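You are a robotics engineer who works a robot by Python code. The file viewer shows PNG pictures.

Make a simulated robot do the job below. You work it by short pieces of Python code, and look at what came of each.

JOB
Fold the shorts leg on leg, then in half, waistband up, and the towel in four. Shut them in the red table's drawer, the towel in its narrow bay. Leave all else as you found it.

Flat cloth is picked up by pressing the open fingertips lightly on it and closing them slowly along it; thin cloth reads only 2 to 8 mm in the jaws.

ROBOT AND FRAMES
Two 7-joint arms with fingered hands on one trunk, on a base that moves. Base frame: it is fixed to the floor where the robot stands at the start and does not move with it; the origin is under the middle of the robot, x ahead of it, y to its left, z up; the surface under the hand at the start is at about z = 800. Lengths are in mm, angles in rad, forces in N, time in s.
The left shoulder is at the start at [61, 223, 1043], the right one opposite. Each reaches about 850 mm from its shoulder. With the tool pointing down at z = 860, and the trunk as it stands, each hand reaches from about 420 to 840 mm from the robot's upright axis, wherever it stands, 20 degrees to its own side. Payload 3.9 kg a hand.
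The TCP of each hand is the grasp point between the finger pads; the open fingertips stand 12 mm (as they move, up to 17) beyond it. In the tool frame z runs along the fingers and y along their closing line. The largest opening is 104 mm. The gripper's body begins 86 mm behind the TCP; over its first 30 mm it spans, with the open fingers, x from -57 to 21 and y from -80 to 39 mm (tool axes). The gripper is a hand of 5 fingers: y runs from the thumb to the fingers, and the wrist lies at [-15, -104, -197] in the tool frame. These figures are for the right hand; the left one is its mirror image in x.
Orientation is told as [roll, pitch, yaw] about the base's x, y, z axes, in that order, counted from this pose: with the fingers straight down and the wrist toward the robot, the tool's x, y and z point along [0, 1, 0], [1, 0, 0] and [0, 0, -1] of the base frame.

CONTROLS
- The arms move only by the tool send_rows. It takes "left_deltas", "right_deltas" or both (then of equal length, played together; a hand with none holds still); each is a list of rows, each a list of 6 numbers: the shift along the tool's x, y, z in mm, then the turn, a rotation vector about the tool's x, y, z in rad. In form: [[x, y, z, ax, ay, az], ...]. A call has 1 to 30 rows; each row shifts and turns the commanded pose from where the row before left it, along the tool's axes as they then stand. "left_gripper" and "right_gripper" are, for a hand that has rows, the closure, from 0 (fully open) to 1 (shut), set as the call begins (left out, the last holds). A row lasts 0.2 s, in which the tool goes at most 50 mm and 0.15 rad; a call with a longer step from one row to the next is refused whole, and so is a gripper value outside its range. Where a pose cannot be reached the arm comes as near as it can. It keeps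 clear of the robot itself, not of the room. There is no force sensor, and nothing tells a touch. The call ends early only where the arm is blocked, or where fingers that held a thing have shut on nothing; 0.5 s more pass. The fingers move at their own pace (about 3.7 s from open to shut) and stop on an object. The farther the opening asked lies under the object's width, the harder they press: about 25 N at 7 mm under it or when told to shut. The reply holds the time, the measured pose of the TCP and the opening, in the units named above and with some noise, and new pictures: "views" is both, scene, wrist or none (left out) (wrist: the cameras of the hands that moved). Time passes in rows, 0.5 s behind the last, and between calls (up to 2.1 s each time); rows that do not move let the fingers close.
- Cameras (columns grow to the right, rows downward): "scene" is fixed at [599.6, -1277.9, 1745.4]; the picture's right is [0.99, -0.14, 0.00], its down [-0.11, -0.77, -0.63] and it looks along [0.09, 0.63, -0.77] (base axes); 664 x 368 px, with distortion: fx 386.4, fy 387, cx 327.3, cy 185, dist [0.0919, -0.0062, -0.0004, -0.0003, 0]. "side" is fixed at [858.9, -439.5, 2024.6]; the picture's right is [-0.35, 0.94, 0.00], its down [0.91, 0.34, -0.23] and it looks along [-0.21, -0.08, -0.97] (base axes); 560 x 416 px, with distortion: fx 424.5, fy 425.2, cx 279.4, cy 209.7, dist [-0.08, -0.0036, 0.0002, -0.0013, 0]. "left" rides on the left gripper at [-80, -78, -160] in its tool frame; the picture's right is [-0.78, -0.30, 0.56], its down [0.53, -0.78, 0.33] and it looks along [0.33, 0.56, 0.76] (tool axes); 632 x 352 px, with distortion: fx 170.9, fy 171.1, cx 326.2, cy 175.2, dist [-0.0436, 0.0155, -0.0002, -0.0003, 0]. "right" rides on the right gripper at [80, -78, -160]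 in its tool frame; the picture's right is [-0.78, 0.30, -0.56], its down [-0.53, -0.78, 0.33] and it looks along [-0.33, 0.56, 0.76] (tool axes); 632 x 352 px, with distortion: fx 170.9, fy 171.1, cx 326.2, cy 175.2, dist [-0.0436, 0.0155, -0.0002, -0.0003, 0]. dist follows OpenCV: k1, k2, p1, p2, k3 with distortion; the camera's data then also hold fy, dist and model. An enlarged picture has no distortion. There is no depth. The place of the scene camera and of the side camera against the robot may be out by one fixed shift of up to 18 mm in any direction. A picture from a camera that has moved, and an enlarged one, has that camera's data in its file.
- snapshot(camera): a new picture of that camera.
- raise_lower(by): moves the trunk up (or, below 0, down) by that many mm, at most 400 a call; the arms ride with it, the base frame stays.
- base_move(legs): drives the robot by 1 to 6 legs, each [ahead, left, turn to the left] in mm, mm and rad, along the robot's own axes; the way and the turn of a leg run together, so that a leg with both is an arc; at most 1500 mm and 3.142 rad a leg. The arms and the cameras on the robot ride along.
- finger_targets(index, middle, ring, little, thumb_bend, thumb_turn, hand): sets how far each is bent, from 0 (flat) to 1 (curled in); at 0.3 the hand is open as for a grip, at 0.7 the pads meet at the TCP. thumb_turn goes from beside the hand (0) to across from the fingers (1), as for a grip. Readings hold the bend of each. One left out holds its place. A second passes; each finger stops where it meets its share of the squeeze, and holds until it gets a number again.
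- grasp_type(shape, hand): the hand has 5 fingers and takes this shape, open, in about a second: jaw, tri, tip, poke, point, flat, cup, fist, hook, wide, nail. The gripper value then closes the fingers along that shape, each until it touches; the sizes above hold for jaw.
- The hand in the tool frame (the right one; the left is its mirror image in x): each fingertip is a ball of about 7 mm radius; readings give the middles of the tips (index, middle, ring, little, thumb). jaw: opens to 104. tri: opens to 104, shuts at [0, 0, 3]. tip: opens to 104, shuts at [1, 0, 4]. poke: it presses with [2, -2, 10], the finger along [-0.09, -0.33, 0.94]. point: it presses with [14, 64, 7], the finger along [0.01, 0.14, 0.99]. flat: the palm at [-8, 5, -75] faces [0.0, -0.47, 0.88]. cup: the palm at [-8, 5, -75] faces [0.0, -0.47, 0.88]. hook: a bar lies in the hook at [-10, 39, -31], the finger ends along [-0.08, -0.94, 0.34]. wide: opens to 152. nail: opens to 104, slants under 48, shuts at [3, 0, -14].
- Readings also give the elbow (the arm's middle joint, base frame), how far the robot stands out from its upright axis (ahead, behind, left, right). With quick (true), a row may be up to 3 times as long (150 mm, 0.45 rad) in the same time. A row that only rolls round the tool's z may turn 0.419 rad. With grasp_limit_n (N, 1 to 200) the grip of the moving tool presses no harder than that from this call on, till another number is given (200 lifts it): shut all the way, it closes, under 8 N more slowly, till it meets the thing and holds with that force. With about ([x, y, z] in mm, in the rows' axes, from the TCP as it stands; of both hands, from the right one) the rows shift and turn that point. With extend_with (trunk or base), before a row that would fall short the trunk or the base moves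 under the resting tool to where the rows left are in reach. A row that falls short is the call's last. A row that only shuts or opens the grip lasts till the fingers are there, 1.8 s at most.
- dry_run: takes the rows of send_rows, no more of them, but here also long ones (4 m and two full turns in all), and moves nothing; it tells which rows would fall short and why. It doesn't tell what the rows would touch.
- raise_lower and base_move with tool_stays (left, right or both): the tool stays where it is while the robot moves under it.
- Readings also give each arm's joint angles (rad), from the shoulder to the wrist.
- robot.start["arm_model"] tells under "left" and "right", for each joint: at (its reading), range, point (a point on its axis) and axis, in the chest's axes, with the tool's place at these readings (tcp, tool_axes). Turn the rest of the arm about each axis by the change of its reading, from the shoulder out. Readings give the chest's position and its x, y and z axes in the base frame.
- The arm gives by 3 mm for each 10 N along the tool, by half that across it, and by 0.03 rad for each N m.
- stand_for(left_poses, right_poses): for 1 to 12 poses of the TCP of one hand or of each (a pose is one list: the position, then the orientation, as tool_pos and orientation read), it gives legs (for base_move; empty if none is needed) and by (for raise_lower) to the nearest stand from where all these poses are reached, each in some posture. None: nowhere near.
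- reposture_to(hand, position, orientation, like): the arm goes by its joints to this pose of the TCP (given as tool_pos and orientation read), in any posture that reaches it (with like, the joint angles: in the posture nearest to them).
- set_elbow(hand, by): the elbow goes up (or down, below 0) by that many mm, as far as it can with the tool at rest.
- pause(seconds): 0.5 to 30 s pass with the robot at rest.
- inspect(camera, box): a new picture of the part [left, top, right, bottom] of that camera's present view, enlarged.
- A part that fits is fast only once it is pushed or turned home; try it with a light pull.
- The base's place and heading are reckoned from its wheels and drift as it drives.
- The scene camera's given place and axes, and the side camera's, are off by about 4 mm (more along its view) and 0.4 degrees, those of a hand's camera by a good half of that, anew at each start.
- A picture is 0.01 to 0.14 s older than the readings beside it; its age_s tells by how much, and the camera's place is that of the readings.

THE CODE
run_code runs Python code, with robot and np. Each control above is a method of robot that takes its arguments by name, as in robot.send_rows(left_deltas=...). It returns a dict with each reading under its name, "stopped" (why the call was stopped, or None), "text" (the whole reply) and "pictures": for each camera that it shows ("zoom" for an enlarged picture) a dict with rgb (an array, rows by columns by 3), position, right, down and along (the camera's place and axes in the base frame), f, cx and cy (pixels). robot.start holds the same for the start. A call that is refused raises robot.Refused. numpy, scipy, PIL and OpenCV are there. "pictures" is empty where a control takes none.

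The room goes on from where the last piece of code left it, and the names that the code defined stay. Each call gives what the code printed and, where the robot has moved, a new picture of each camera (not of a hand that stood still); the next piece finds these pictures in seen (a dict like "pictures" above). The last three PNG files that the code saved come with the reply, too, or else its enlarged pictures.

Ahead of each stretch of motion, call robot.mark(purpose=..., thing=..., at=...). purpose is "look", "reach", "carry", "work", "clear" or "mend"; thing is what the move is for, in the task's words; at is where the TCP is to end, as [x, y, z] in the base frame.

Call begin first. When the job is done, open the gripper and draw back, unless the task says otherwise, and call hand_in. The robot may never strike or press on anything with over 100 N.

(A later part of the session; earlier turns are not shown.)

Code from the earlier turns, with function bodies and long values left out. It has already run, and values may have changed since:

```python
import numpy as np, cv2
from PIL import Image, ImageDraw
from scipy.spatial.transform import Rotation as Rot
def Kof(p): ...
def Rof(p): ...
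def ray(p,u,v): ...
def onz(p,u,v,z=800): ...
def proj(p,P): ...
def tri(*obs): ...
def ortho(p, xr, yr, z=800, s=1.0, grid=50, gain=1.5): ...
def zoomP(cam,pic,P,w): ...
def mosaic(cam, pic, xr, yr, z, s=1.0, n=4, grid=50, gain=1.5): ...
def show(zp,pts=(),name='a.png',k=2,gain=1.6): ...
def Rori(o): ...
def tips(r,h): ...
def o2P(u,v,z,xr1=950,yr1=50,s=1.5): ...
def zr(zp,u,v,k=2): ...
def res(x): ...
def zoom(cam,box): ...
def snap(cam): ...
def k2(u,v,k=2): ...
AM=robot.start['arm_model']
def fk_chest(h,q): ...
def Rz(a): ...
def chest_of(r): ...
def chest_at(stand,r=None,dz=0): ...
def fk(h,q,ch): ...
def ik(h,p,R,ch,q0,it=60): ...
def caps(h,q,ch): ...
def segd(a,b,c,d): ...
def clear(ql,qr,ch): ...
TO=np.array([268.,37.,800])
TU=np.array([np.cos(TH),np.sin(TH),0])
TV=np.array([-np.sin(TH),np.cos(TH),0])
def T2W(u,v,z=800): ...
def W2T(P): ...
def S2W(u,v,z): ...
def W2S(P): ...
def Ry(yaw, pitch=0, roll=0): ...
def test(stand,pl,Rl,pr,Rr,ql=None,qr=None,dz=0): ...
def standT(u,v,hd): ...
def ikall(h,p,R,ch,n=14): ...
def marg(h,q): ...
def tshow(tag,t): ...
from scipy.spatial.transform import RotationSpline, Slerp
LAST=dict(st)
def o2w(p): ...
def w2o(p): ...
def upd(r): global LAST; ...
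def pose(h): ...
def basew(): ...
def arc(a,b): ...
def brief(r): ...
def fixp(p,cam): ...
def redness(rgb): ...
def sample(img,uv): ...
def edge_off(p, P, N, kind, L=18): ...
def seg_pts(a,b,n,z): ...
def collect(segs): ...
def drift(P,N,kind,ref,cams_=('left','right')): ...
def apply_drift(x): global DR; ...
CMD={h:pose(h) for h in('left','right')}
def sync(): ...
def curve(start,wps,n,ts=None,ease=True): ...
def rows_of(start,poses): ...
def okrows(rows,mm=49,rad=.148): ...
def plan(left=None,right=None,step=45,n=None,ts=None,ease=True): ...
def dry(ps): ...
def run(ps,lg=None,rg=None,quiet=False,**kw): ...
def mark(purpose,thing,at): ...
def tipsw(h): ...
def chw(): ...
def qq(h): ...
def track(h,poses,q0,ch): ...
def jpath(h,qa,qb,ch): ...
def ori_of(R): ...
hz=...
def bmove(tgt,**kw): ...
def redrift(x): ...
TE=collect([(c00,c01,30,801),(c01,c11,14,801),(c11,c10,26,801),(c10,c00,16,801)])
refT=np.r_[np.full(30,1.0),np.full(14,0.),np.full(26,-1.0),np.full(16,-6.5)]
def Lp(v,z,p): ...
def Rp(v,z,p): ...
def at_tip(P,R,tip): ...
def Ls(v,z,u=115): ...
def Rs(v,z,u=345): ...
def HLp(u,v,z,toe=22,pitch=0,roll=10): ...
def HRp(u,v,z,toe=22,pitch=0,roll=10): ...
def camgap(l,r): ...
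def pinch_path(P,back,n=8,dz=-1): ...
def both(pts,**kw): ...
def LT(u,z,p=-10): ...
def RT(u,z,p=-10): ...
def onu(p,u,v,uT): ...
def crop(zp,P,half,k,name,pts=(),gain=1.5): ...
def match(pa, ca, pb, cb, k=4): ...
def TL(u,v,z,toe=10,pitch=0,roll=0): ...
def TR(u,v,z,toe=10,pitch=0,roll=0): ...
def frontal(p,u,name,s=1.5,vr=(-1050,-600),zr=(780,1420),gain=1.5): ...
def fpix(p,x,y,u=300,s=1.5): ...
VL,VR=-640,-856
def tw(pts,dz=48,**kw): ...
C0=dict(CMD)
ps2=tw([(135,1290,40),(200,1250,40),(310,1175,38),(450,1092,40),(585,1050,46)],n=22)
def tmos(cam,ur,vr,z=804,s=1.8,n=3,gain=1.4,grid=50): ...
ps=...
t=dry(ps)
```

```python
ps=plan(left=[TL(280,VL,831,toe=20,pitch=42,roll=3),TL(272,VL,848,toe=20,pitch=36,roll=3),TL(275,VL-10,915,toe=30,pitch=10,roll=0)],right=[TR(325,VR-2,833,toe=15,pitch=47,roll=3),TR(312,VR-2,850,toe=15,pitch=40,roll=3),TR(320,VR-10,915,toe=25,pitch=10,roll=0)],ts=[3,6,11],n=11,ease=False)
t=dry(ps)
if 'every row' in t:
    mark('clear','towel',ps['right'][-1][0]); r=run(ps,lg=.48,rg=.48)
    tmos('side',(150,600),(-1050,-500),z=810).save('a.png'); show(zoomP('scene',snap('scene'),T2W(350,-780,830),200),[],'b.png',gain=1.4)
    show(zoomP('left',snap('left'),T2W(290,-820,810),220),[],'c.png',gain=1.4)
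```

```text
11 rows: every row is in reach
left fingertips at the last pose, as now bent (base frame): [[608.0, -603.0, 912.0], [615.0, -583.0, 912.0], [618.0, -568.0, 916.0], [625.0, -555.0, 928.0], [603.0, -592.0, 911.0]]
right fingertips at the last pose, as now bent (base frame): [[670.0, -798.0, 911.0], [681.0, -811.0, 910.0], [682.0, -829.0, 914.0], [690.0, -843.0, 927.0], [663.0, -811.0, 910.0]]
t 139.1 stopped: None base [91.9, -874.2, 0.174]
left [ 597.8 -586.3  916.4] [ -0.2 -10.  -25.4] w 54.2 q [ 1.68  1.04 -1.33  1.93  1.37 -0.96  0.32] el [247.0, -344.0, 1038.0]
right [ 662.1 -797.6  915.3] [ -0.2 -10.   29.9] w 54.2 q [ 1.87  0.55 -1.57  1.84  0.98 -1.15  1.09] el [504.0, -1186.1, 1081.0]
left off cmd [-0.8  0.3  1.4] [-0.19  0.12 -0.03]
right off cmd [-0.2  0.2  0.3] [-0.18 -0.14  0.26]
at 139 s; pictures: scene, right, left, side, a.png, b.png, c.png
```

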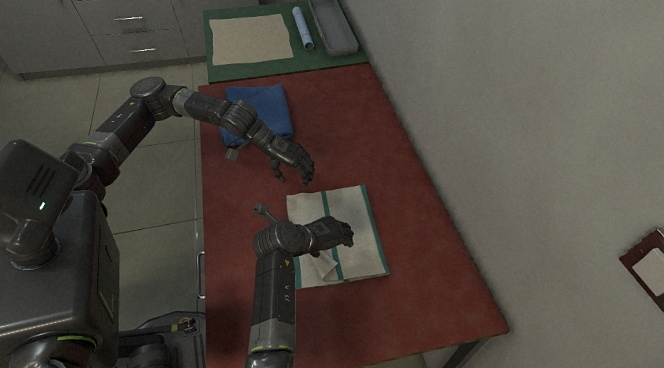

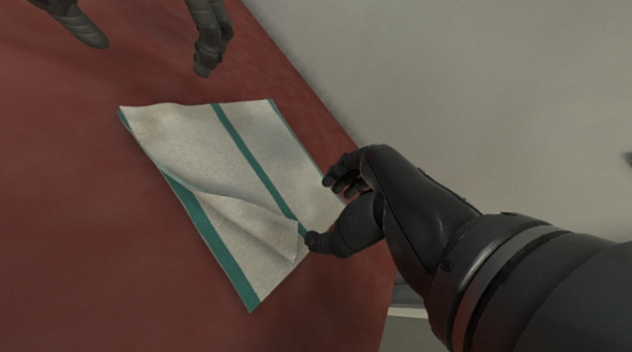

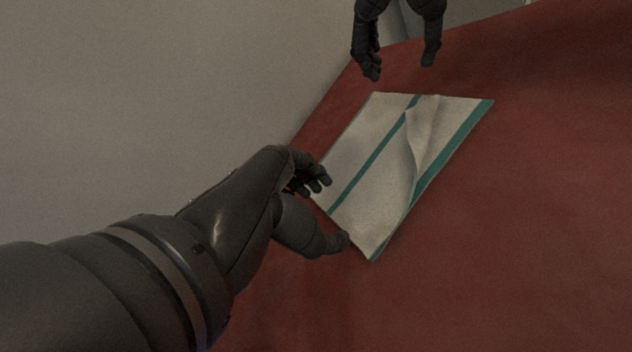

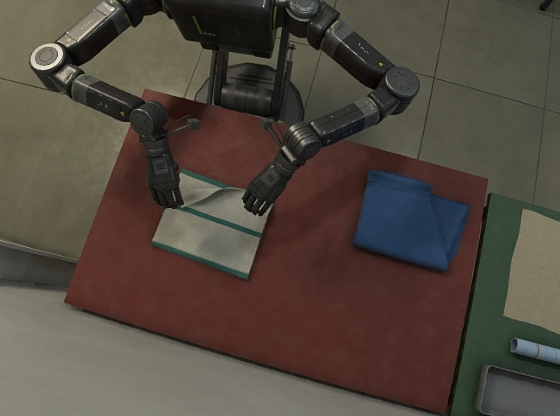

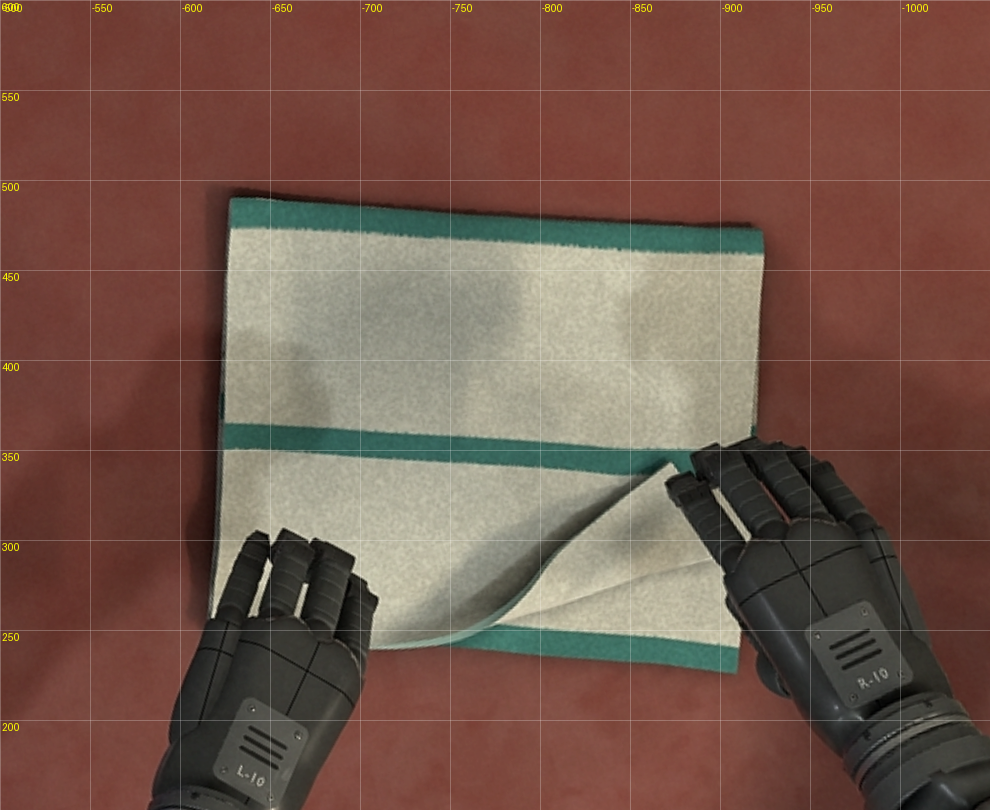

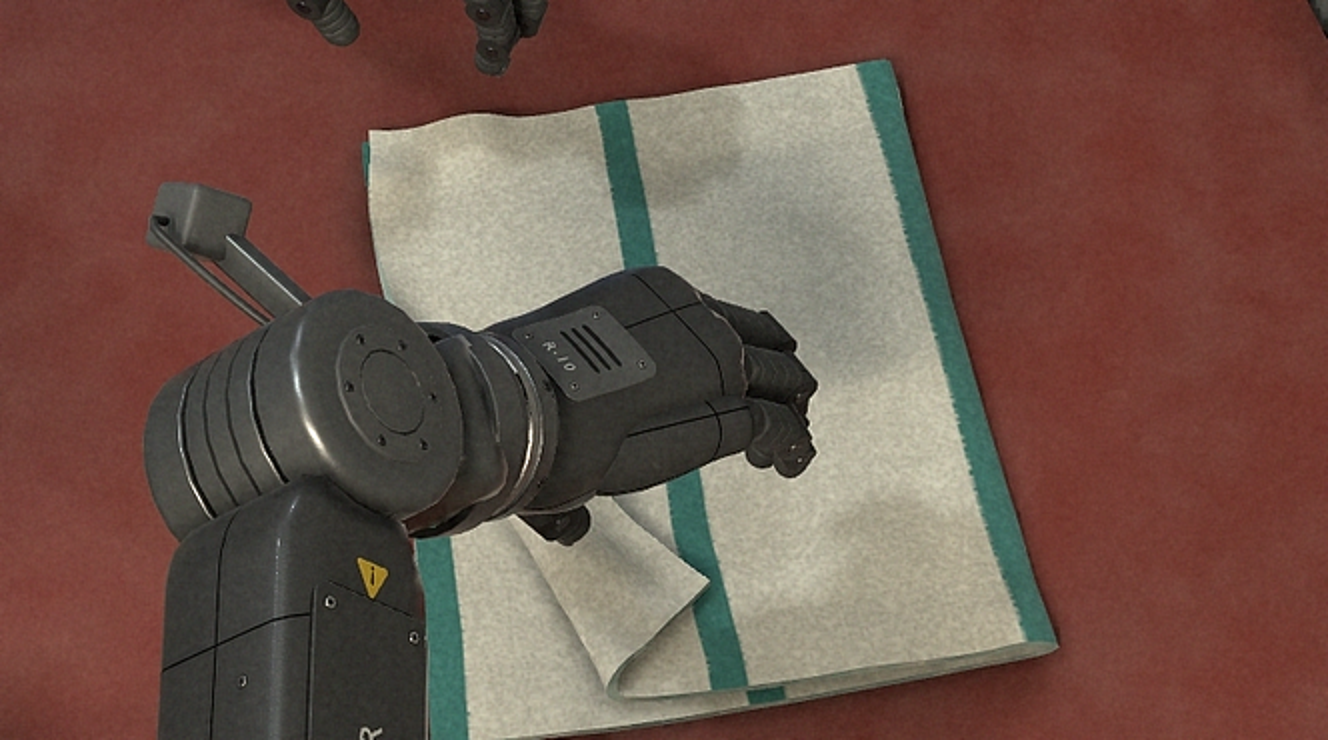

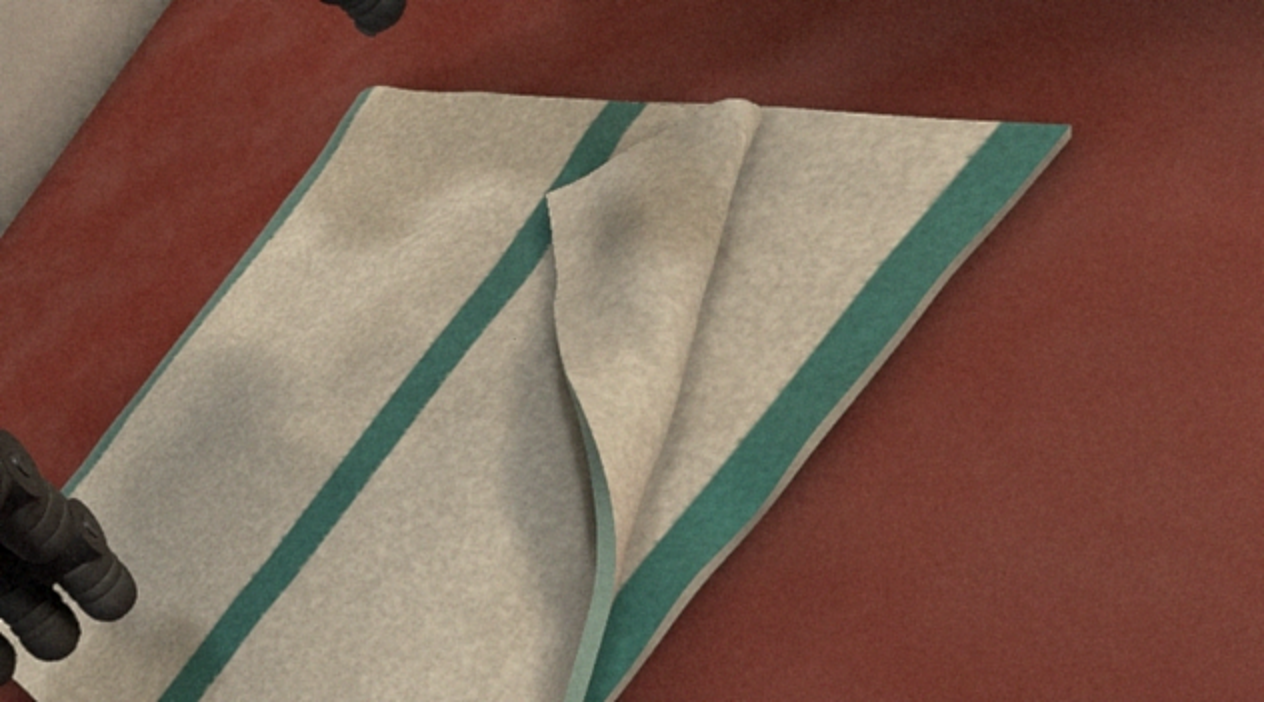

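```python
mr=np.array(LAST['right_fingertips'][1])
def RT(u,v,z,p=-14): return at_tip(T2W(u,v,z),Ry(24,p,5),mr)
pts=[(362,-828,860,-5),(352,-826,825),(335,-830,818),(285,-844,818),(232,-860,819),(215,-866,835,-10),(230,-880,900,0)]
ps=plan(right=[RT(*p) for p in pts],ts=[3,5.5,7,10,13,14.5,17.5],n=18,ease=False)
t=dry(ps)
if 'every row' in t:
    mark('work','towel',ps['right'][-1][0]); r=run(ps)
    tmos('side',(150,600),(-1050,-500),z=810).save('a.png'); show(zoomP('scene',snap('scene'),T2W(350,-780,830),200),[],'b.png',gain=1.4)
    show(zoomP('left',snap('left'),T2W(290,-820,810),220),[],'c.png',gain=1.4)
```

```text
18 rows: every row is in reach
right fingertips at the last pose, as now bent (base frame): [[574.0, -811.0, 901.0], [580.0, -827.0, 899.0], [587.0, -843.0, 902.0], [595.0, -856.0, 913.0], [513.0, -844.0, 901.0]]
t 143.1 stopped: None base [91.9, -874.2, 0.174]
left [ 598.5 -586.3  916.3] [ -0.1 -10.1 -25.4] w 54.2 q [ 1.68  1.04 -1.33  1.92  1.37 -0.96  0.32] el [248.0, -344.0, 1037.0]
right [ 538.7 -823.6  904.6] [ 5.  -0.1 23.5] w 54.2 q [ 1.92  0.61 -1.54  2.19  1.13 -1.38  1.43] el [497.0, -1203.0, 1091.0]
right off cmd [ 0.4 -0.1  0.2] [ 0.03 -0.11 -0.12]
at 143 s; pictures: scene, right, side, a.png, b.png, c.png
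```

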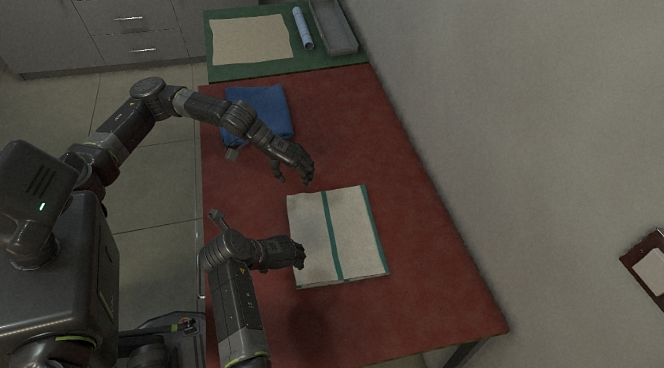

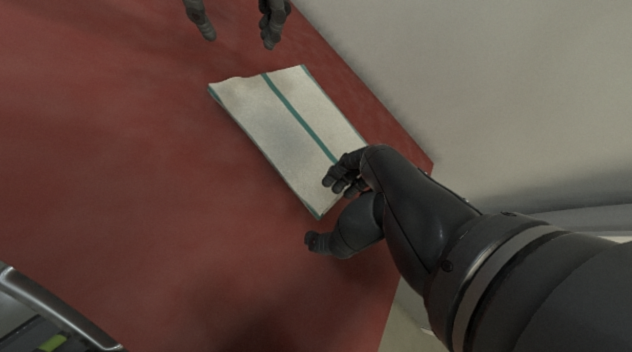

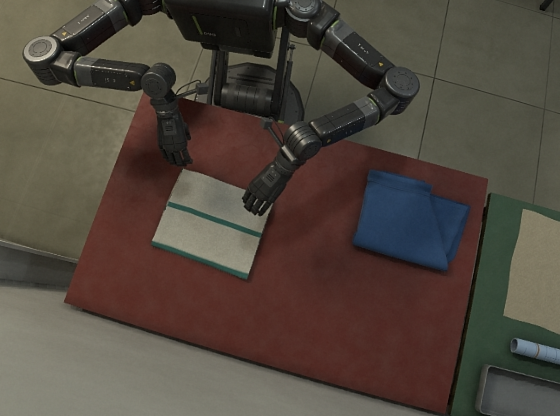

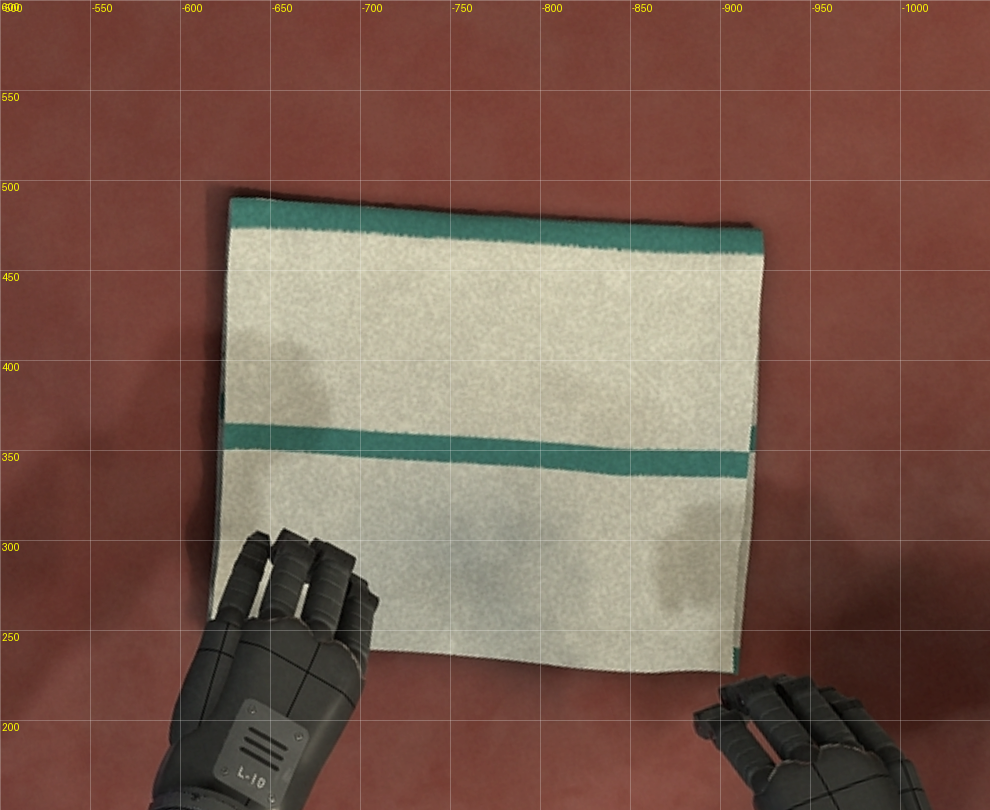

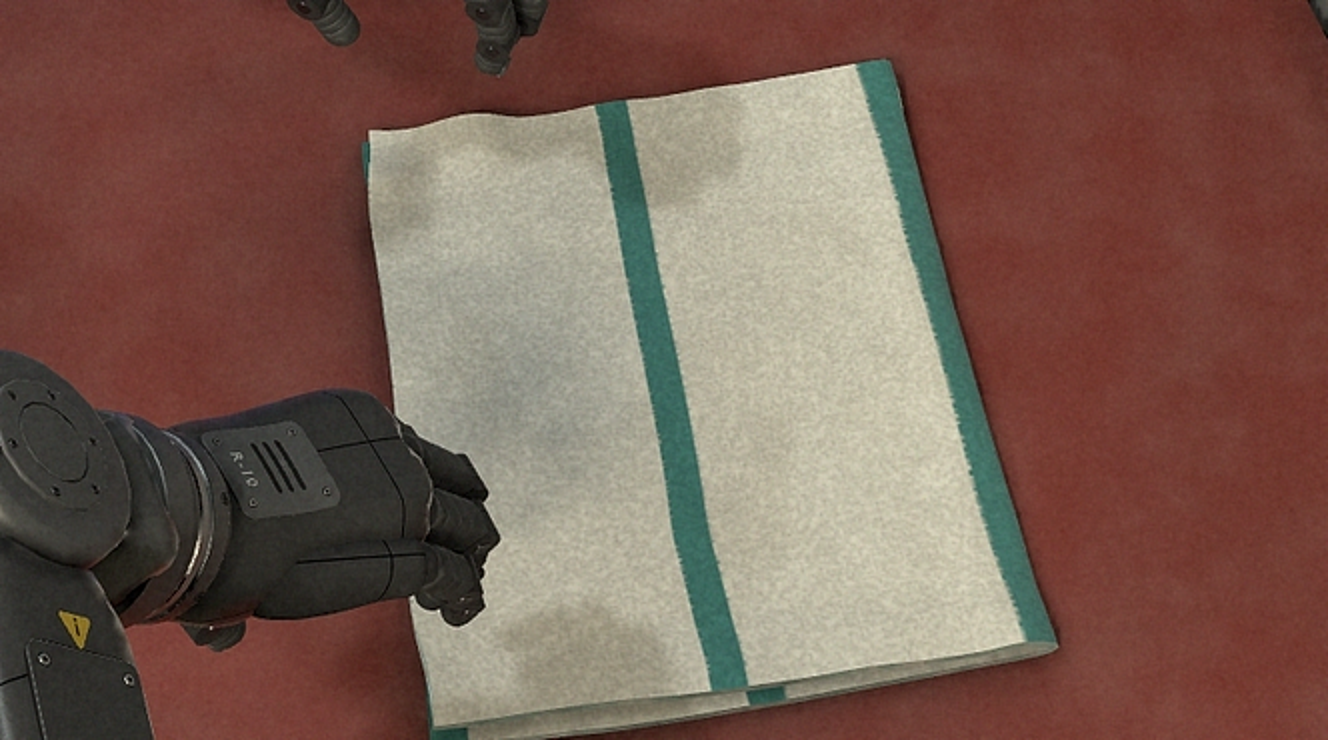

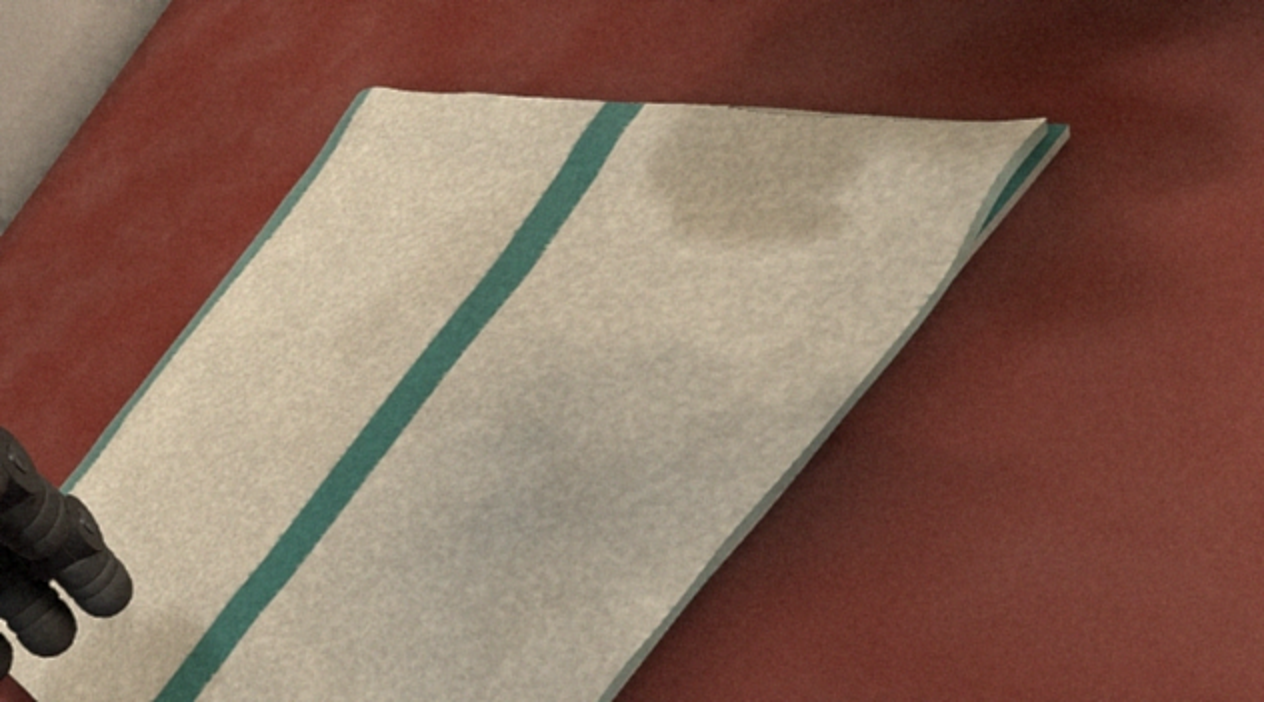

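```python
tmos('side',(-100,720),(-1150,30),s=0.8).save('a.png')
```

```text
at 143 s; pictures: a.png
```

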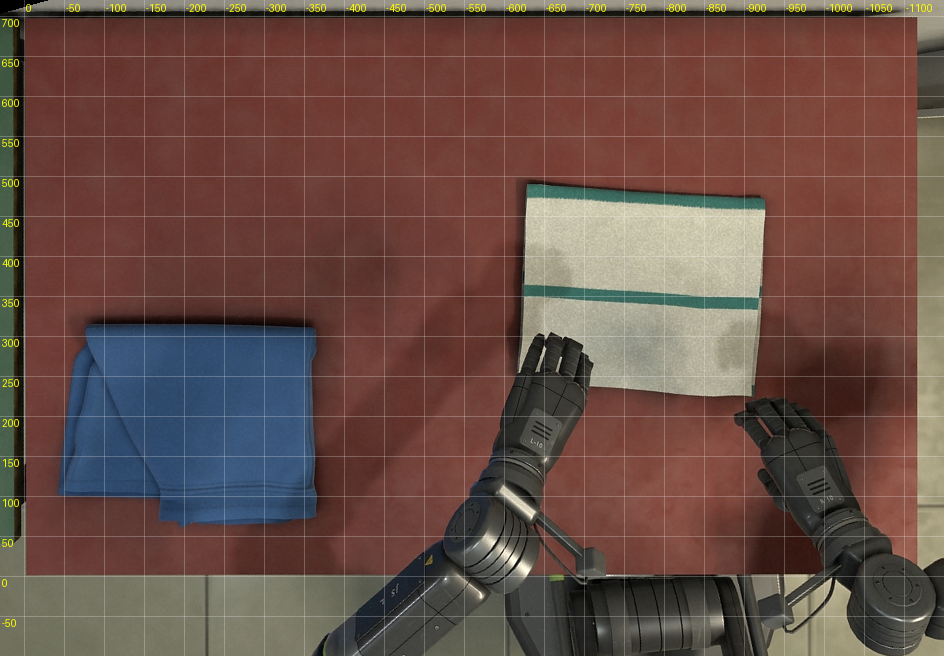

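```python
print(np.array(AM['right']['range']).round(2).tolist(), np.array(AM['left']['range']).round(2).tolist())
KO=T2W(227,-910,0); kang=np.radians(2.1); KA=np.array([np.cos(kang),np.sin(kang),0]); KB=np.array([-np.sin(kang),np.cos(kang),0])
def K2W(a,b,z): p=KO+a*KA+b*KB; p=p.copy(); p[2]=z; return p
def W2K(p): d=np.array(p,float)-KO; return np.array([d@KA,d@KB,p[2]]).round(1)
print({k:v for k,v in LAST.items() if k not in('pictures','text')})
def fold2(stand,yl=-85,yr=88,rl=0,rr=0,verbose=True,an=35,af=202):
    ql=np.array([1.68,1.04,-1.33,1.92,1.37,-0.96,0.32]); qr=np.array([1.92,0.61,-1.54,2.19,1.13,-1.38,1.43]); worst=0; mm=9
    for b,z in((25,870),(25,812),(45,812),(145,905),(235,832),(300,832)):
        t=test(stand,K2W(an,b,z),Ry(yl,0,rl),K2W(af,b,z),Ry(yr,0,rr),ql,qr); ql,qr=t['ql'],t['qr']
        if verbose: tshow((b,z),t); print('    ',ql,qr)
        worst=max(worst,t['err'].max())
    return worst
print('here'); fold2(list(basew()))
print('alt'); fold2(standT(-200,-810,25))
```

```text
[[-1.15, 2.97], [-0.4, 2.57], [-2.57, 2.57], [0.03, 2.51], [-2.86, 2.86], [-2.01, 2.01], [-3.0, 3.0]] [[-1.15, 2.97], [-0.4, 2.57], [-2.57, 2.57], [0.03, 2.51], [-2.86, 2.86], [-2.01, 2.01], [-3.0, 3.0]]
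{'stopped': None, 'time_s': 143.1, 'left_tool_pos': [606.3, -593.4, 916.3], 'left_orientation': [-0.002, -0.176, -0.443], 'left_width': 54.2, 'left_shape': 'jaw', 'left_bend': [0.49, 0.49, 0.49, 0.49, 0.5, 1.0], 'left_fingertips': [[-6.4, 33.7, 4.1], [10.5, 33.8, 4.2], [25.6, 35.0, 0.7], [41.4, 36.9, -12.3], [-0.9, -34.8, 3.0]], 'left_joint angles': [1.684, 1.04, -1.332, 1.925, 1.372, -0.963, 0.318], 'left_elbow': [248.0, -344.0, 1037.0], 'right_tool_pos': [544.9, -830.3, 904.6], 'right_orientation': [0.087, -0.002, 0.41], 'right_width': 54.2, 'right_shape': 'jaw', 'right_bend': [0.49, 0.49, 0.49, 0.49, 0.49, 1.0], 'right_fingertips': [[6.2, 34.4, 4.0], [-11.2, 34.0, 3.4], [-28.0, 33.9, 0.2], [-43.1, 35.6, -11.8], [-0.6, -34.5, 2.9]], 'right_joint angles': [1.915, 0.607, -1.545, 2.187, 1.129, -1.384, 1.431], 'right_elbow': [497.0, -1203.0, 1091.0], 'trunk travel left (down, up)': [-170.0, 222.0], 'robot x, y, heading': [91.9, -874.2, 0.174], 'stands out': [620.0, 430.0, 570.0, 460.0], 'chest position': [118.7, -870.0, 1050.4], 'chest axes': [[0.9688, 0.173, -0.1774], [-0.1759, 0.9844, -0.0008], [0.1745, 0.032, 0.9841]], 'arm_model': {'left': {'at': [2.10871, 0.15062, -1.41913, 1.62508, 1.29364, -1.68843, 1.43728], 'range': [[-1.15192, 2.96706], [-0.40143, 2.56563], [-2.56563, 2.56563], [0.03491, 2.51327], [-2.86234, 2.86234], [-2.00713, 2.00713], [-3.00197, 3.00197]], 'point': [[38.5, 155.8, 0.1], [38.6, 225.3, -0.1], [121.9, 240.2, 49.8], [317.5, 255.2, 170.3], [334.8, 162.0, 198.1], [335.5, -40.3, 235.1], [375.9, -40.4, 197.8]], 'axis': [[-0.0004, -1.0, 0.0022], [-0.5135, 0.0021, 0.8581], [-0.8485, -0.1509, -0.5073], [0.527, -0.1514, -0.8363], [-0.0033, 0.9836, -0.1801], [-0.6733, -0.1353, -0.7269], [-0.7339, 0.0025, 0.6793]], 'slides': [False, False, False, False, False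, False, False], 'tcp': [473.2, -55.9, 59.6], 'tool_axes': [[0.0003, 1.0, -0.0034], [0.9842, 0.0003, 0.1773], [0.1773, -0.0034, -0.9841]]}, 'right': {'at': [0.44855, 1.79228, 0.1576, 1.92807, 1.68948, -1.28962, 0.39741], 'range': [[-1.15192, 2.96706], [-0.40143, 2.56563], [-2.56563, 2.56563], [0.03491, 2.51327], [-2.86234, 2.86234], [-2.00713, 2.00713], [-3.00197, 3.00197]], 'point': [[38.4, -151.2, 0.8], [38.4, -220.8, 0.9], [29.0, -316.6, 20.6], [23.4, -539.5, 77.8], [105.2, -521.3, 130.1], [270.6, -444.4, 225.0], [311.0, -444.5, 187.8]], 'axis': [[-0.0004, -1.0, 0.0022], [-0.9005, -0.0006, -0.4349], [-0.0959, -0.9751, 0.1999], [-0.5603, 0.2189, 0.7989], [0.8043, 0.3742, 0.4616], [0.2628, -0.9207, 0.2884], [0.7352, -0.0025, -0.6778]], 'slides': [False, False, False, False, False, False, False], 'tcp': [408.7, -430.0, 49.6], 'tool_axes': [[-0.0005, 1.0, -0.0042], [0.9838, 0.0012, 0.1792], [0.1792, -0.0041, -0.9838]]}}, "left joints allow a turn about the tool's z of": [3.142, -2.793], "right joints allow a turn about the tool's z of": [2.443, -4.014]}
here
(25, 870) err [0. 0. 0. 0.] clr 69 ext [514, 621] m 0.69 0.46 el [ 405. -507. 1005.] [  511. -1045.  1031.]
     [ 1.61  0.29 -1.28  1.36  1.76 -1.26 -0.64] [ 1.68  0.14 -1.12  0.49  1.7  -1.39 -1.06]
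(25, 812) err [0. 0. 0. 0.] clr 69 ext [515, 621] m 0.69 0.46 el [ 399. -507.  970.] [  508. -1043.   998.]
     [ 1.5   0.29 -1.29  1.36  1.69 -1.2  -0.69] [ 1.58  0.13 -1.06  0.49  1.63 -1.33 -1.12]
(45, 812) err [0. 0. 0. 0.] clr 69 ext [511, 626] m 0.73 0.37 el [ 392. -494.  969.] [  506. -1020.  1004.]
     [ 1.49  0.33 -1.28  1.38  1.7  -1.22 -0.71] [ 1.6   0.06 -1.04  0.4   1.61 -1.33 -1.14]
(145, 905) err [ 0.  0. 28.  3.] clr 56 ext [508, 625] m 0.58 0.31 el [ 367. -439. 1013.] [ 496. -972. 1048.]
     [ 1.62  0.52 -1.17  1.4   1.86 -1.43 -0.79] [ 1.73 -0.09 -1.03  0.4   1.56 -1.33 -0.93]
(235, 832) err [ 0.  0. 64.  4.] clr 32 ext [516, 625] m 0.59 0.18 el [ 327. -401.  980.] [ 479. -934. 1006.]
     [ 1.48  0.68 -1.16  1.36  1.87 -1.42 -1.04] [ 1.6  -0.22 -1.09  0.4   1.51 -1.15 -0.88]
(300, 832) err [ 0.  0. 96.  8.] clr 45 ext [533, 625] m 0.51 0.14 el [ 309. -385.  984.] [ 471. -921. 1001.]
     [ 1.48  0.75 -1.14  1.26  1.91 -1.5  -1.19] [ 1.59 -0.26 -1.14  0.4   1.5  -1.07 -0.8 ]
alt
(25, 870) err [0. 0. 0. 0.] clr 69 ext [540, 501] m 0.23 0.74 el [ 420. -489. 1021.] [  568. -1126.  1014.]
     [ 1.67 -0.17 -1.38  1.22  1.77 -1.18 -0.59] [ 1.56  1.02 -1.21  1.43  1.87 -1.27 -0.74]
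(25, 812) err [0. 0. 0. 0.] clr 69 ext [540, 502] m 0.23 0.79 el [ 415. -490.  983.] [  563. -1125.   977.]
     [ 1.55 -0.17 -1.42  1.22  1.68 -1.13 -0.63] [ 1.35  0.99 -1.07  1.43  1.78 -1.22 -0.79]
(45, 812) err [0. 0. 0. 0.] clr 69 ext [534, 503] m 0.29 0.8 el [ 411. -474.  980.] [  569. -1112.   974.]
     [ 1.54 -0.11 -1.41  1.25  1.69 -1.15 -0.64] [ 1.36  0.95 -1.08  1.42  1.75 -1.21 -0.75]
(145, 905) err [0. 0. 0. 0.] clr 69 ext [515, 523] m 0.51 0.67 el [ 390. -404. 1024.] [  605. -1031.  1010.]
     [ 1.67  0.11 -1.27  1.36  1.83 -1.34 -0.68] [ 1.59  0.7  -1.1   1.32  1.68 -1.34 -0.54]
(235, 832) err [0. 0. 0. 0.] clr 69 ext [508, 551] m 0.68 0.83 el [ 350. -353.  980.] [ 609. -959.  982.]
     [ 1.53  0.3  -1.28  1.4   1.82 -1.33 -0.89] [ 1.52  0.48 -1.17  1.15  1.58 -1.18 -0.54]
(300, 832) err [0. 0. 0. 0.] clr 69 ext [516, 581] m 0.61 0.68 el [ 327. -328.  981.] [ 604. -894.  991.]
     [ 1.52  0.4  -1.25  1.35  1.86 -1.4  -1.02] [ 1.56  0.28 -1.19  0.93  1.55 -1.16 -0.56]
at 143 s; pictures: none, as the robot has not moved
```

```python
S3=standT(-212,-812,23)
print(fold2(S3,verbose=False))
mark('reach','towel',K2W(202,25,870))
r=bmove(S3,tool_stays='both')
print(r['stopped'], r['left_joint angles'], r['right_joint angles'])
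sync(); CEN=tuple(K2W(120,150,800)[:2]); dx=drift(TE[0],TE[1],'any',refT)
```

```text
0.01862357627719804
t 145.1 stopped: None base [125.8, -821.4, 0.305]
left [ 599.3 -590.2  917.1] [ -0.1  -9.9 -25.5] w 54.2 q [ 1.71  0.79 -1.36  1.96  1.26 -1.01  0.49] el [281.0, -311.0, 1040.0]
right [ 537.8 -827.2  904.3] [ 5.   0.  23.4] w 54.2 q [ 1.94  0.96 -1.52  2.48  1.16 -1.45  1.48] el [519.0, -1201.0, 1085.0]
base T [-222.34 -838.37    0.  ] 17.86839972173009
None [1.707, 0.787, -1.36, 1.96, 1.257, -1.007, 0.494] [1.937, 0.956, -1.525, 2.477, 1.164, -1.447, 1.485]
left 16 [-3.1 -2.  -4.7 -6.5 -6.4 -5.3 -5.8  0.9 -0.   1.2  0.3 -0.6 -0.4  0.2  1.3 -1.5]
right 20 [-0.8 -1.2 -1.5 -0.9 -1.9 -0.2  0.1  0.4  1.   0.6 -0.  -0.8  0.4 -0.8 -1.4 -0.3 -0.7 -0.1 -2.2 -0.8]
shift at (np.float64(687.8707733146506), np.float64(-695.4563175481849)) [-0.44  2.79] turn deg 0.36587409496688994 rms 0.7276101254231572
at 145 s; pictures: scene, right, left, side
```

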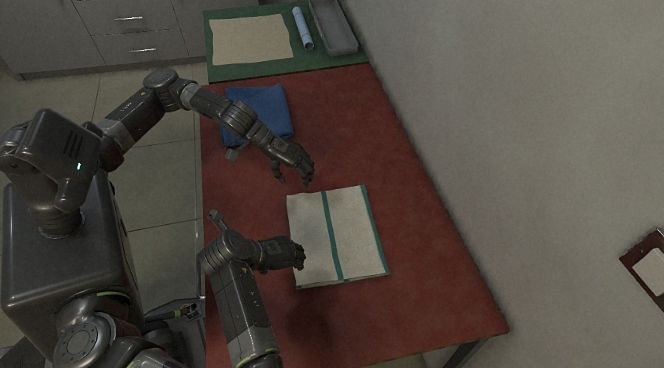

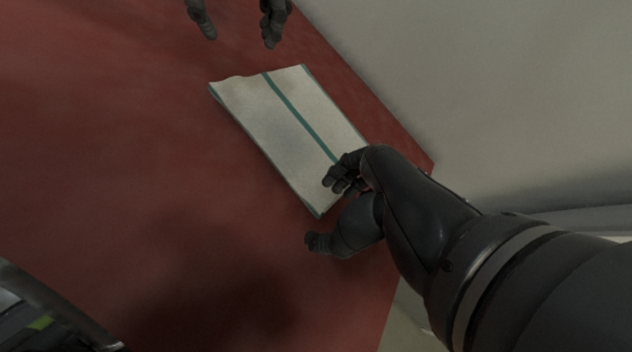

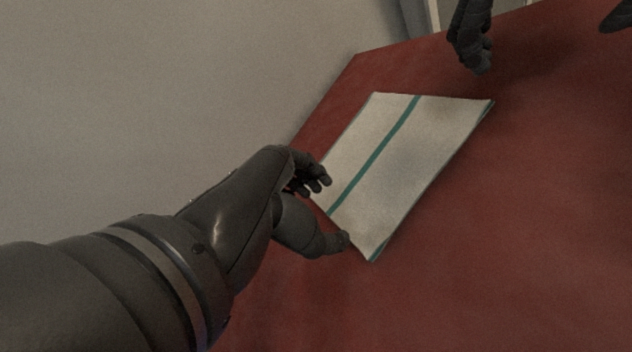

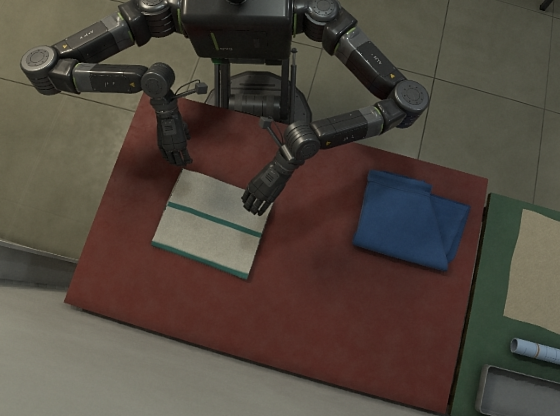

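```python
print(r['text'][:500])
apply_drift(dx); sync(); print(W2T([*basew()[:2],0]),np.degrees(basew()[2]))
for yr,rr in((88,0),(80,0),(80,-10),(80,10),(75,-10)):
    print(yr,rr,fold2(list(basew()),yr=yr,rr=rr,verbose=False))
fold2(list(basew()),yr=82,rr=-8)
```

```text
time_s: 145.1
left_tool_pos: [607.1, -597.3, 917.1]
left_orientation: [-0.002, -0.173, -0.445]
left_width: 54.2
left_shape: jaw
left_bend: [0.49, 0.49, 0.49, 0.49, 0.5, 1.0]
left_fingertips: [[-6.4, 33.7, 4.1], [10.5, 33.8, 4.2], [25.6, 35.0, 0.7], [41.4, 36.9, -12.3], [-0.9, -34.8, 3.0]]
left_joint angles: [1.707, 0.787, -1.36, 1.96, 1.257, -1.007, 0.494]
left_elbow: [281.0, -311.0, 1040.0]
right_tool_pos: [543.9, -833.9, 904.3]
right_orientation: [0.087, 0.0, 0.408]
right_width: 54.2
right_sha
[-222.06 -839.23    0.  ] 18.234273816696977
88 0 11.234302915503974
80 0 0.19785649246487957
80 -10 0.018966340567210367
80 10 23.383827387061977
75 -10 0.01575737378236282
(25, 870) err [0. 0. 0. 0.] clr 40 ext [524, 510] m 0.43 0.87 el [ 421. -490. 1013.] [  545. -1138.  1014.]
     [ 1.64  0.03 -1.34  1.31  1.75 -1.21 -0.58] [ 1.61  0.78 -1.26  1.39  1.67 -1.14 -0.62]
(25, 812) err [0. 0. 0. 0.] clr 40 ext [524, 511] m 0.44 0.92 el [ 416. -491.  976.] [  539. -1137.   975.]
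     [ 1.53  0.04 -1.37  1.31  1.67 -1.15 -0.62] [ 1.44  0.77 -1.17  1.38  1.57 -1.09 -0.65]
(45, 812) err [0. 0. 0. 0.] clr 40 ext [519, 514] m 0.49 0.92 el [ 410. -476.  974.] [  545. -1122.   974.]
     [ 1.52  0.09 -1.36  1.34  1.68 -1.17 -0.64] [ 1.45  0.72 -1.18  1.37  1.55 -1.09 -0.62]
(145, 905) err [0. 0. 0. 0.] clr 40 ext [505, 543] m 0.64 0.8 el [ 386. -411. 1018.] [  572. -1036.  1022.]
     [ 1.65  0.3  -1.23  1.42  1.84 -1.37 -0.7 ] [ 1.65  0.46 -1.19  1.2   1.51 -1.21 -0.47]
(235, 832) err [0. 0. 0. 0.] clr 40 ext [504, 577] m 0.65 0.61 el [ 344. -365.  978.] [ 566. -955.  995.]
     [ 1.51  0.48 -1.23  1.42  1.83 -1.36 -0.92] [ 1.58  0.21 -1.25  0.96  1.43 -1.07 -0.49]
(300, 832) err [0. 0. 0. 0.] clr 40 ext [515, 611] m 0.58 0.36 el [ 322. -343.  980.] [ 545. -877. 1008.]
     [ 1.5   0.58 -1.2   1.36  1.88 -1.43 -1.06] [ 1.62 -0.04 -1.24  0.63  1.44 -1.04 -0.58]
at 145 s; pictures: none, as the robot has not moved
```

```python
RL2=Ry(-85,-4,0); RR2=Ry(86,6,0)
def mid(a,b,s): return (a[0]*(1-s)+b[0]*s, Slerp([0,1],Rot.from_matrix([a[1],b[1]]))(s).as_matrix())
L=(K2W(35,24,850),RL2); Rr=(K2W(202,24,850),RR2)
lm=mid(CMD['left'],L,.36); rm=mid(CMD['right'],Rr,.68); lm[0][2]=905; rm[0][2]=890
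ps=plan(left=[lm,L],right=[rm,Rr],ts=[.5,1])
t=dry(ps)
print(min(camgap(a,b) for a,b in zip(ps['left'],ps['right'])), [int(np.linalg.norm(a[0]-b[0])) for a,b in zip(ps['left'],ps['right'])])
if 'every row' in t:
    mark('reach','towel',Rr[0]); run(ps,lg=.45,rg=.45)
    zl=hz('left',150,'a.png',pts=[K2W(a,0,805) for a in(0,35,70,105)]); zr=hz('right',150,'b.png',pts=[K2W(a,0,805) for a in(140,170,202,247)])
```

```text
13 rows: every row is in reach
left fingertips at the last pose, as now bent (base frame): [[610.0, -867.0, 843.0], [627.0, -866.0, 843.0], [643.0, -866.0, 846.0], [658.0, -868.0, 858.0], [611.0, -798.0, 848.0]]
right fingertips at the last pose, as now bent (base frame): [[777.0, -794.0, 849.0], [794.0, -796.0, 849.0], [811.0, -798.0, 853.0], [826.0, -798.0, 866.0], [778.0, -863.0, 843.0]]
186.0 [235, 223, 211, 200, 189, 181, 173, 167, 163, 161, 162, 164, 167]
t 149.0 stopped: None base [125.8, -821.4, 0.305]
left [ 607.6 -823.3  849.5] [  0.    4.  -85.6] w 55.9 q [ 1.66  0.02 -1.41  1.3   1.74 -1.2  -0.57] el [429.0, -507.0, 1019.0]
right [ 775.4 -818.1  849.9] [ 0.1 -5.9 85.2] w 56.9 q [ 1.62  0.77 -1.38  1.23  1.98 -1.1  -0.84] el [550.0, -1147.0, 1019.0]
left off cmd [ 0.1  1.2 -0.5] [0.01 0.   0.16]
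right off cmd [ 0.9  0.3 -0.1] [-0.09  0.12 -0.03]
at 149 s; pictures: scene, right, left, side, a.png, b.png
```

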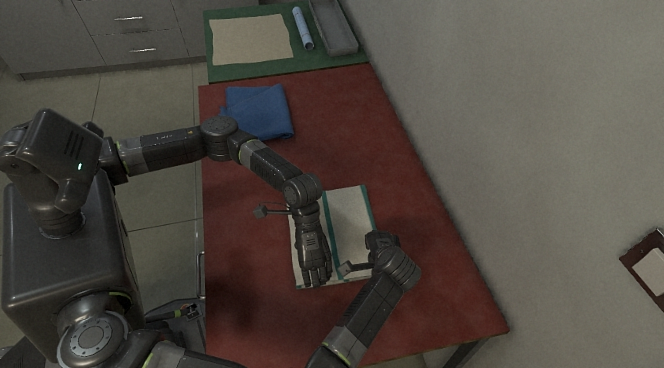

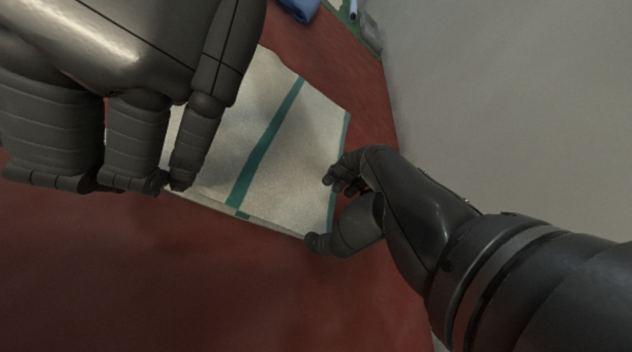

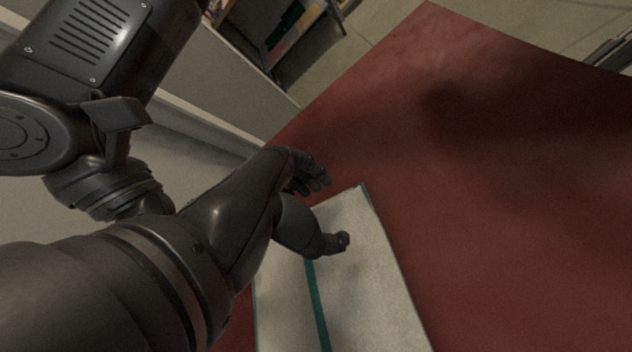

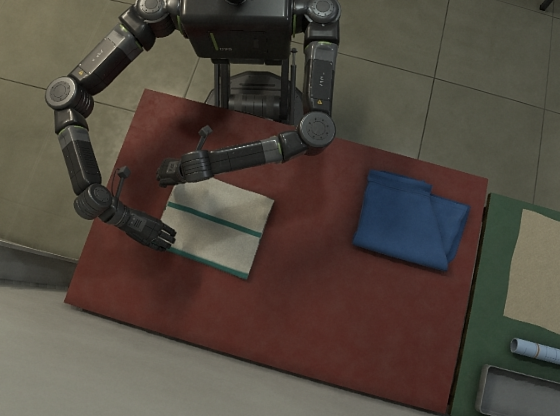

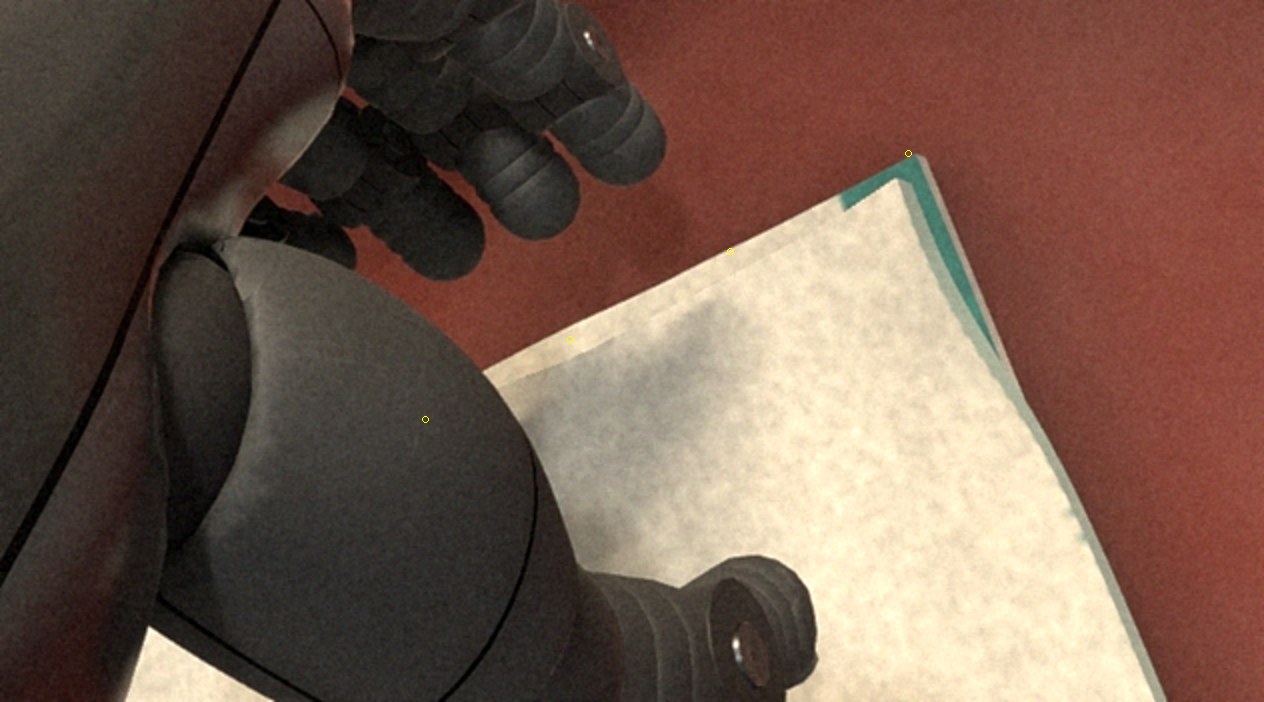

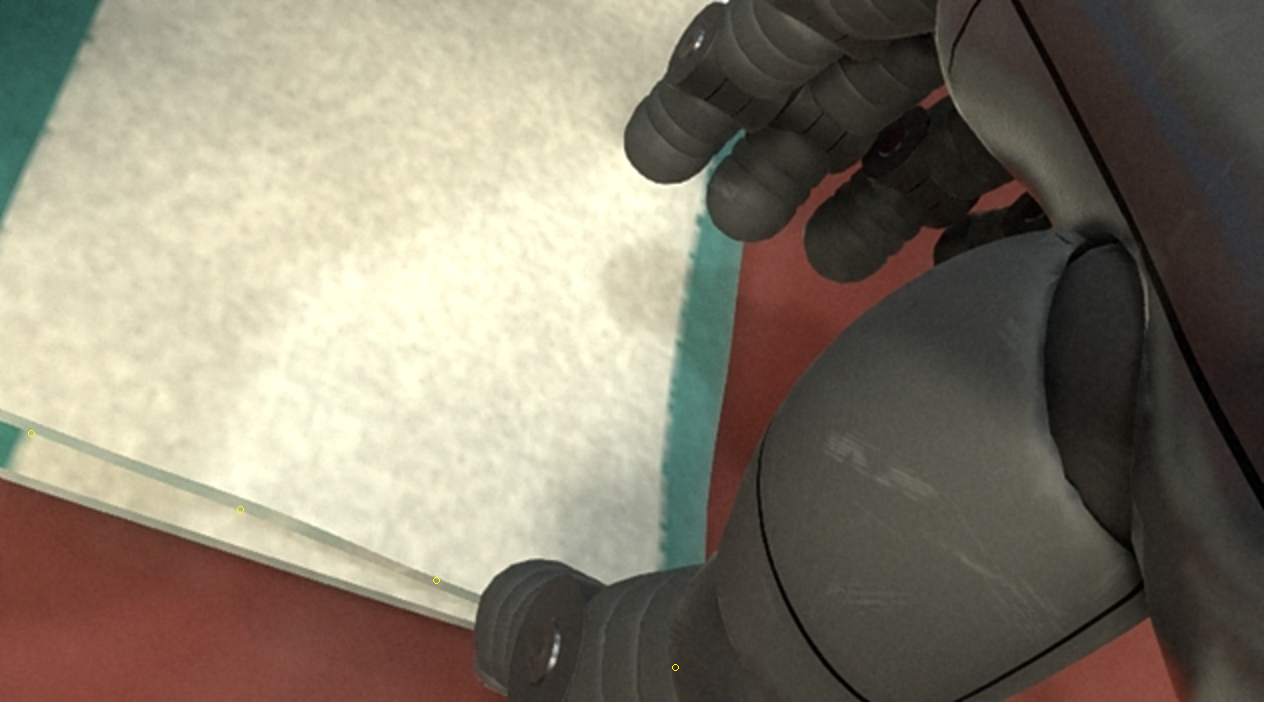

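```python
for z,pts in((zl,[(920,156,805),(570,325,805),(897,180,809),(560,362,809)]),(zr,[(5,472,805),(470,622,805),(240,500,809),(470,592,809),(740,260,809)])):
    print([W2K(onz(z,*k2(u,v),h)) for u,v,h in pts])
L=(K2W(35,25,812.5),RL2); Rr=(K2W(202,22,812.5),RR2)
mark('reach','towel',Rr[0])
run(plan(left=[L],right=[Rr],n=4))
mark('work','towel',K2W(202,42,812))
run({'left':pinch_path(L,20,9),'right':pinch_path(Rr,-20,9)},lg=1,rg=1)
L1=(K2W(35,66,845),Ry(-85,0,0)); R1=(K2W(202,63,845),Ry(86,3,0))
mark('work','towel',R1[0])
run(plan(left=[L1],right=[R1],n=3,ease=False))
zl=hz('left',190,'a.png',gain=1.5); zr=hz('right',230,'b.png',gain=1.5)
```

```text
[array([ -1.6,   1.3, 805. ]), array([ 69.2,  -2.5, 805. ]), array([  2.5,   4.6, 809. ]), array([ 71. ,   4.4, 809. ])]
[array([138.9,  -5.7, 805. ]), array([209.,  -4., 805.]), array([168.4,  -0. , 809. ]), array([205.9,  -1.1, 809. ]), array([246. ,  74.9, 809. ])]
t 150.2 stopped: None base [125.8, -821.4, 0.305]
left [ 607.8 -822.8  814.1] [  0.1   4.  -85.6] w 56.4 q [ 1.6   0.02 -1.44  1.3   1.7  -1.16 -0.6 ] el [426.0, -507.0, 999.0]
right [ 775.2 -819.7  816.6] [ 0.  -6.  85.3] w 57.1 q [ 1.58  0.77 -1.41  1.22  2.   -1.04 -0.89] el [549.0, -1148.0, 1007.0]
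left off cmd [0.3 0.7 1.6] [ 0.02 -0.11  0.15]
right off cmd [0.7 0.7 4.1] [ 0.02 -0.    0.07]
t 152.8 stopped: None base [125.8, -821.4, 0.305]
left [ 606.4 -804.3  815.1] [  0.2   4.  -85.6] w 2.2 q [ 1.59  0.07 -1.43  1.33  1.7  -1.18 -0.62] el [422.0, -492.0, 997.0]
right [ 776.7 -798.2  817.6] [-0.1 -6.4 85.2] w 0.0 q [ 1.58  0.72 -1.4   1.19  1.99 -1.03 -0.87] el [554.9, -1132.0, 1005.0]
left off cmd [ 0.6 -0.8  3.6] [ 0.03 -0.17  0.15]
right off cmd [0.8 2.2 6.1] [ 0.41 -0.14 -0.05]
t 154.9 stopped: None base [125.8, -821.4, 0.305]
left [ 606.3 -781.8  844.4] [  0.    0.2 -85.7] w 0.0 q [ 1.61  0.16 -1.38  1.38  1.78 -1.18 -0.65] el [413.0, -466.0, 1005.0]
right [ 773.1 -778.1  844.6] [ 0.  -3.1 85.4] w 0.0 q [ 1.66  0.66 -1.42  1.19  1.93 -1.09 -0.77] el [563.0, -1114.0, 1023.0]
left off cmd [ 0.3  0.7 -0.6] [0.17 0.02 0.04]
right off cmd [ 0.1  1.3 -0.4] [ 0.09 -0.01  0.19]
at 155 s; pictures: scene, right, left, side, a.png, b.png
```

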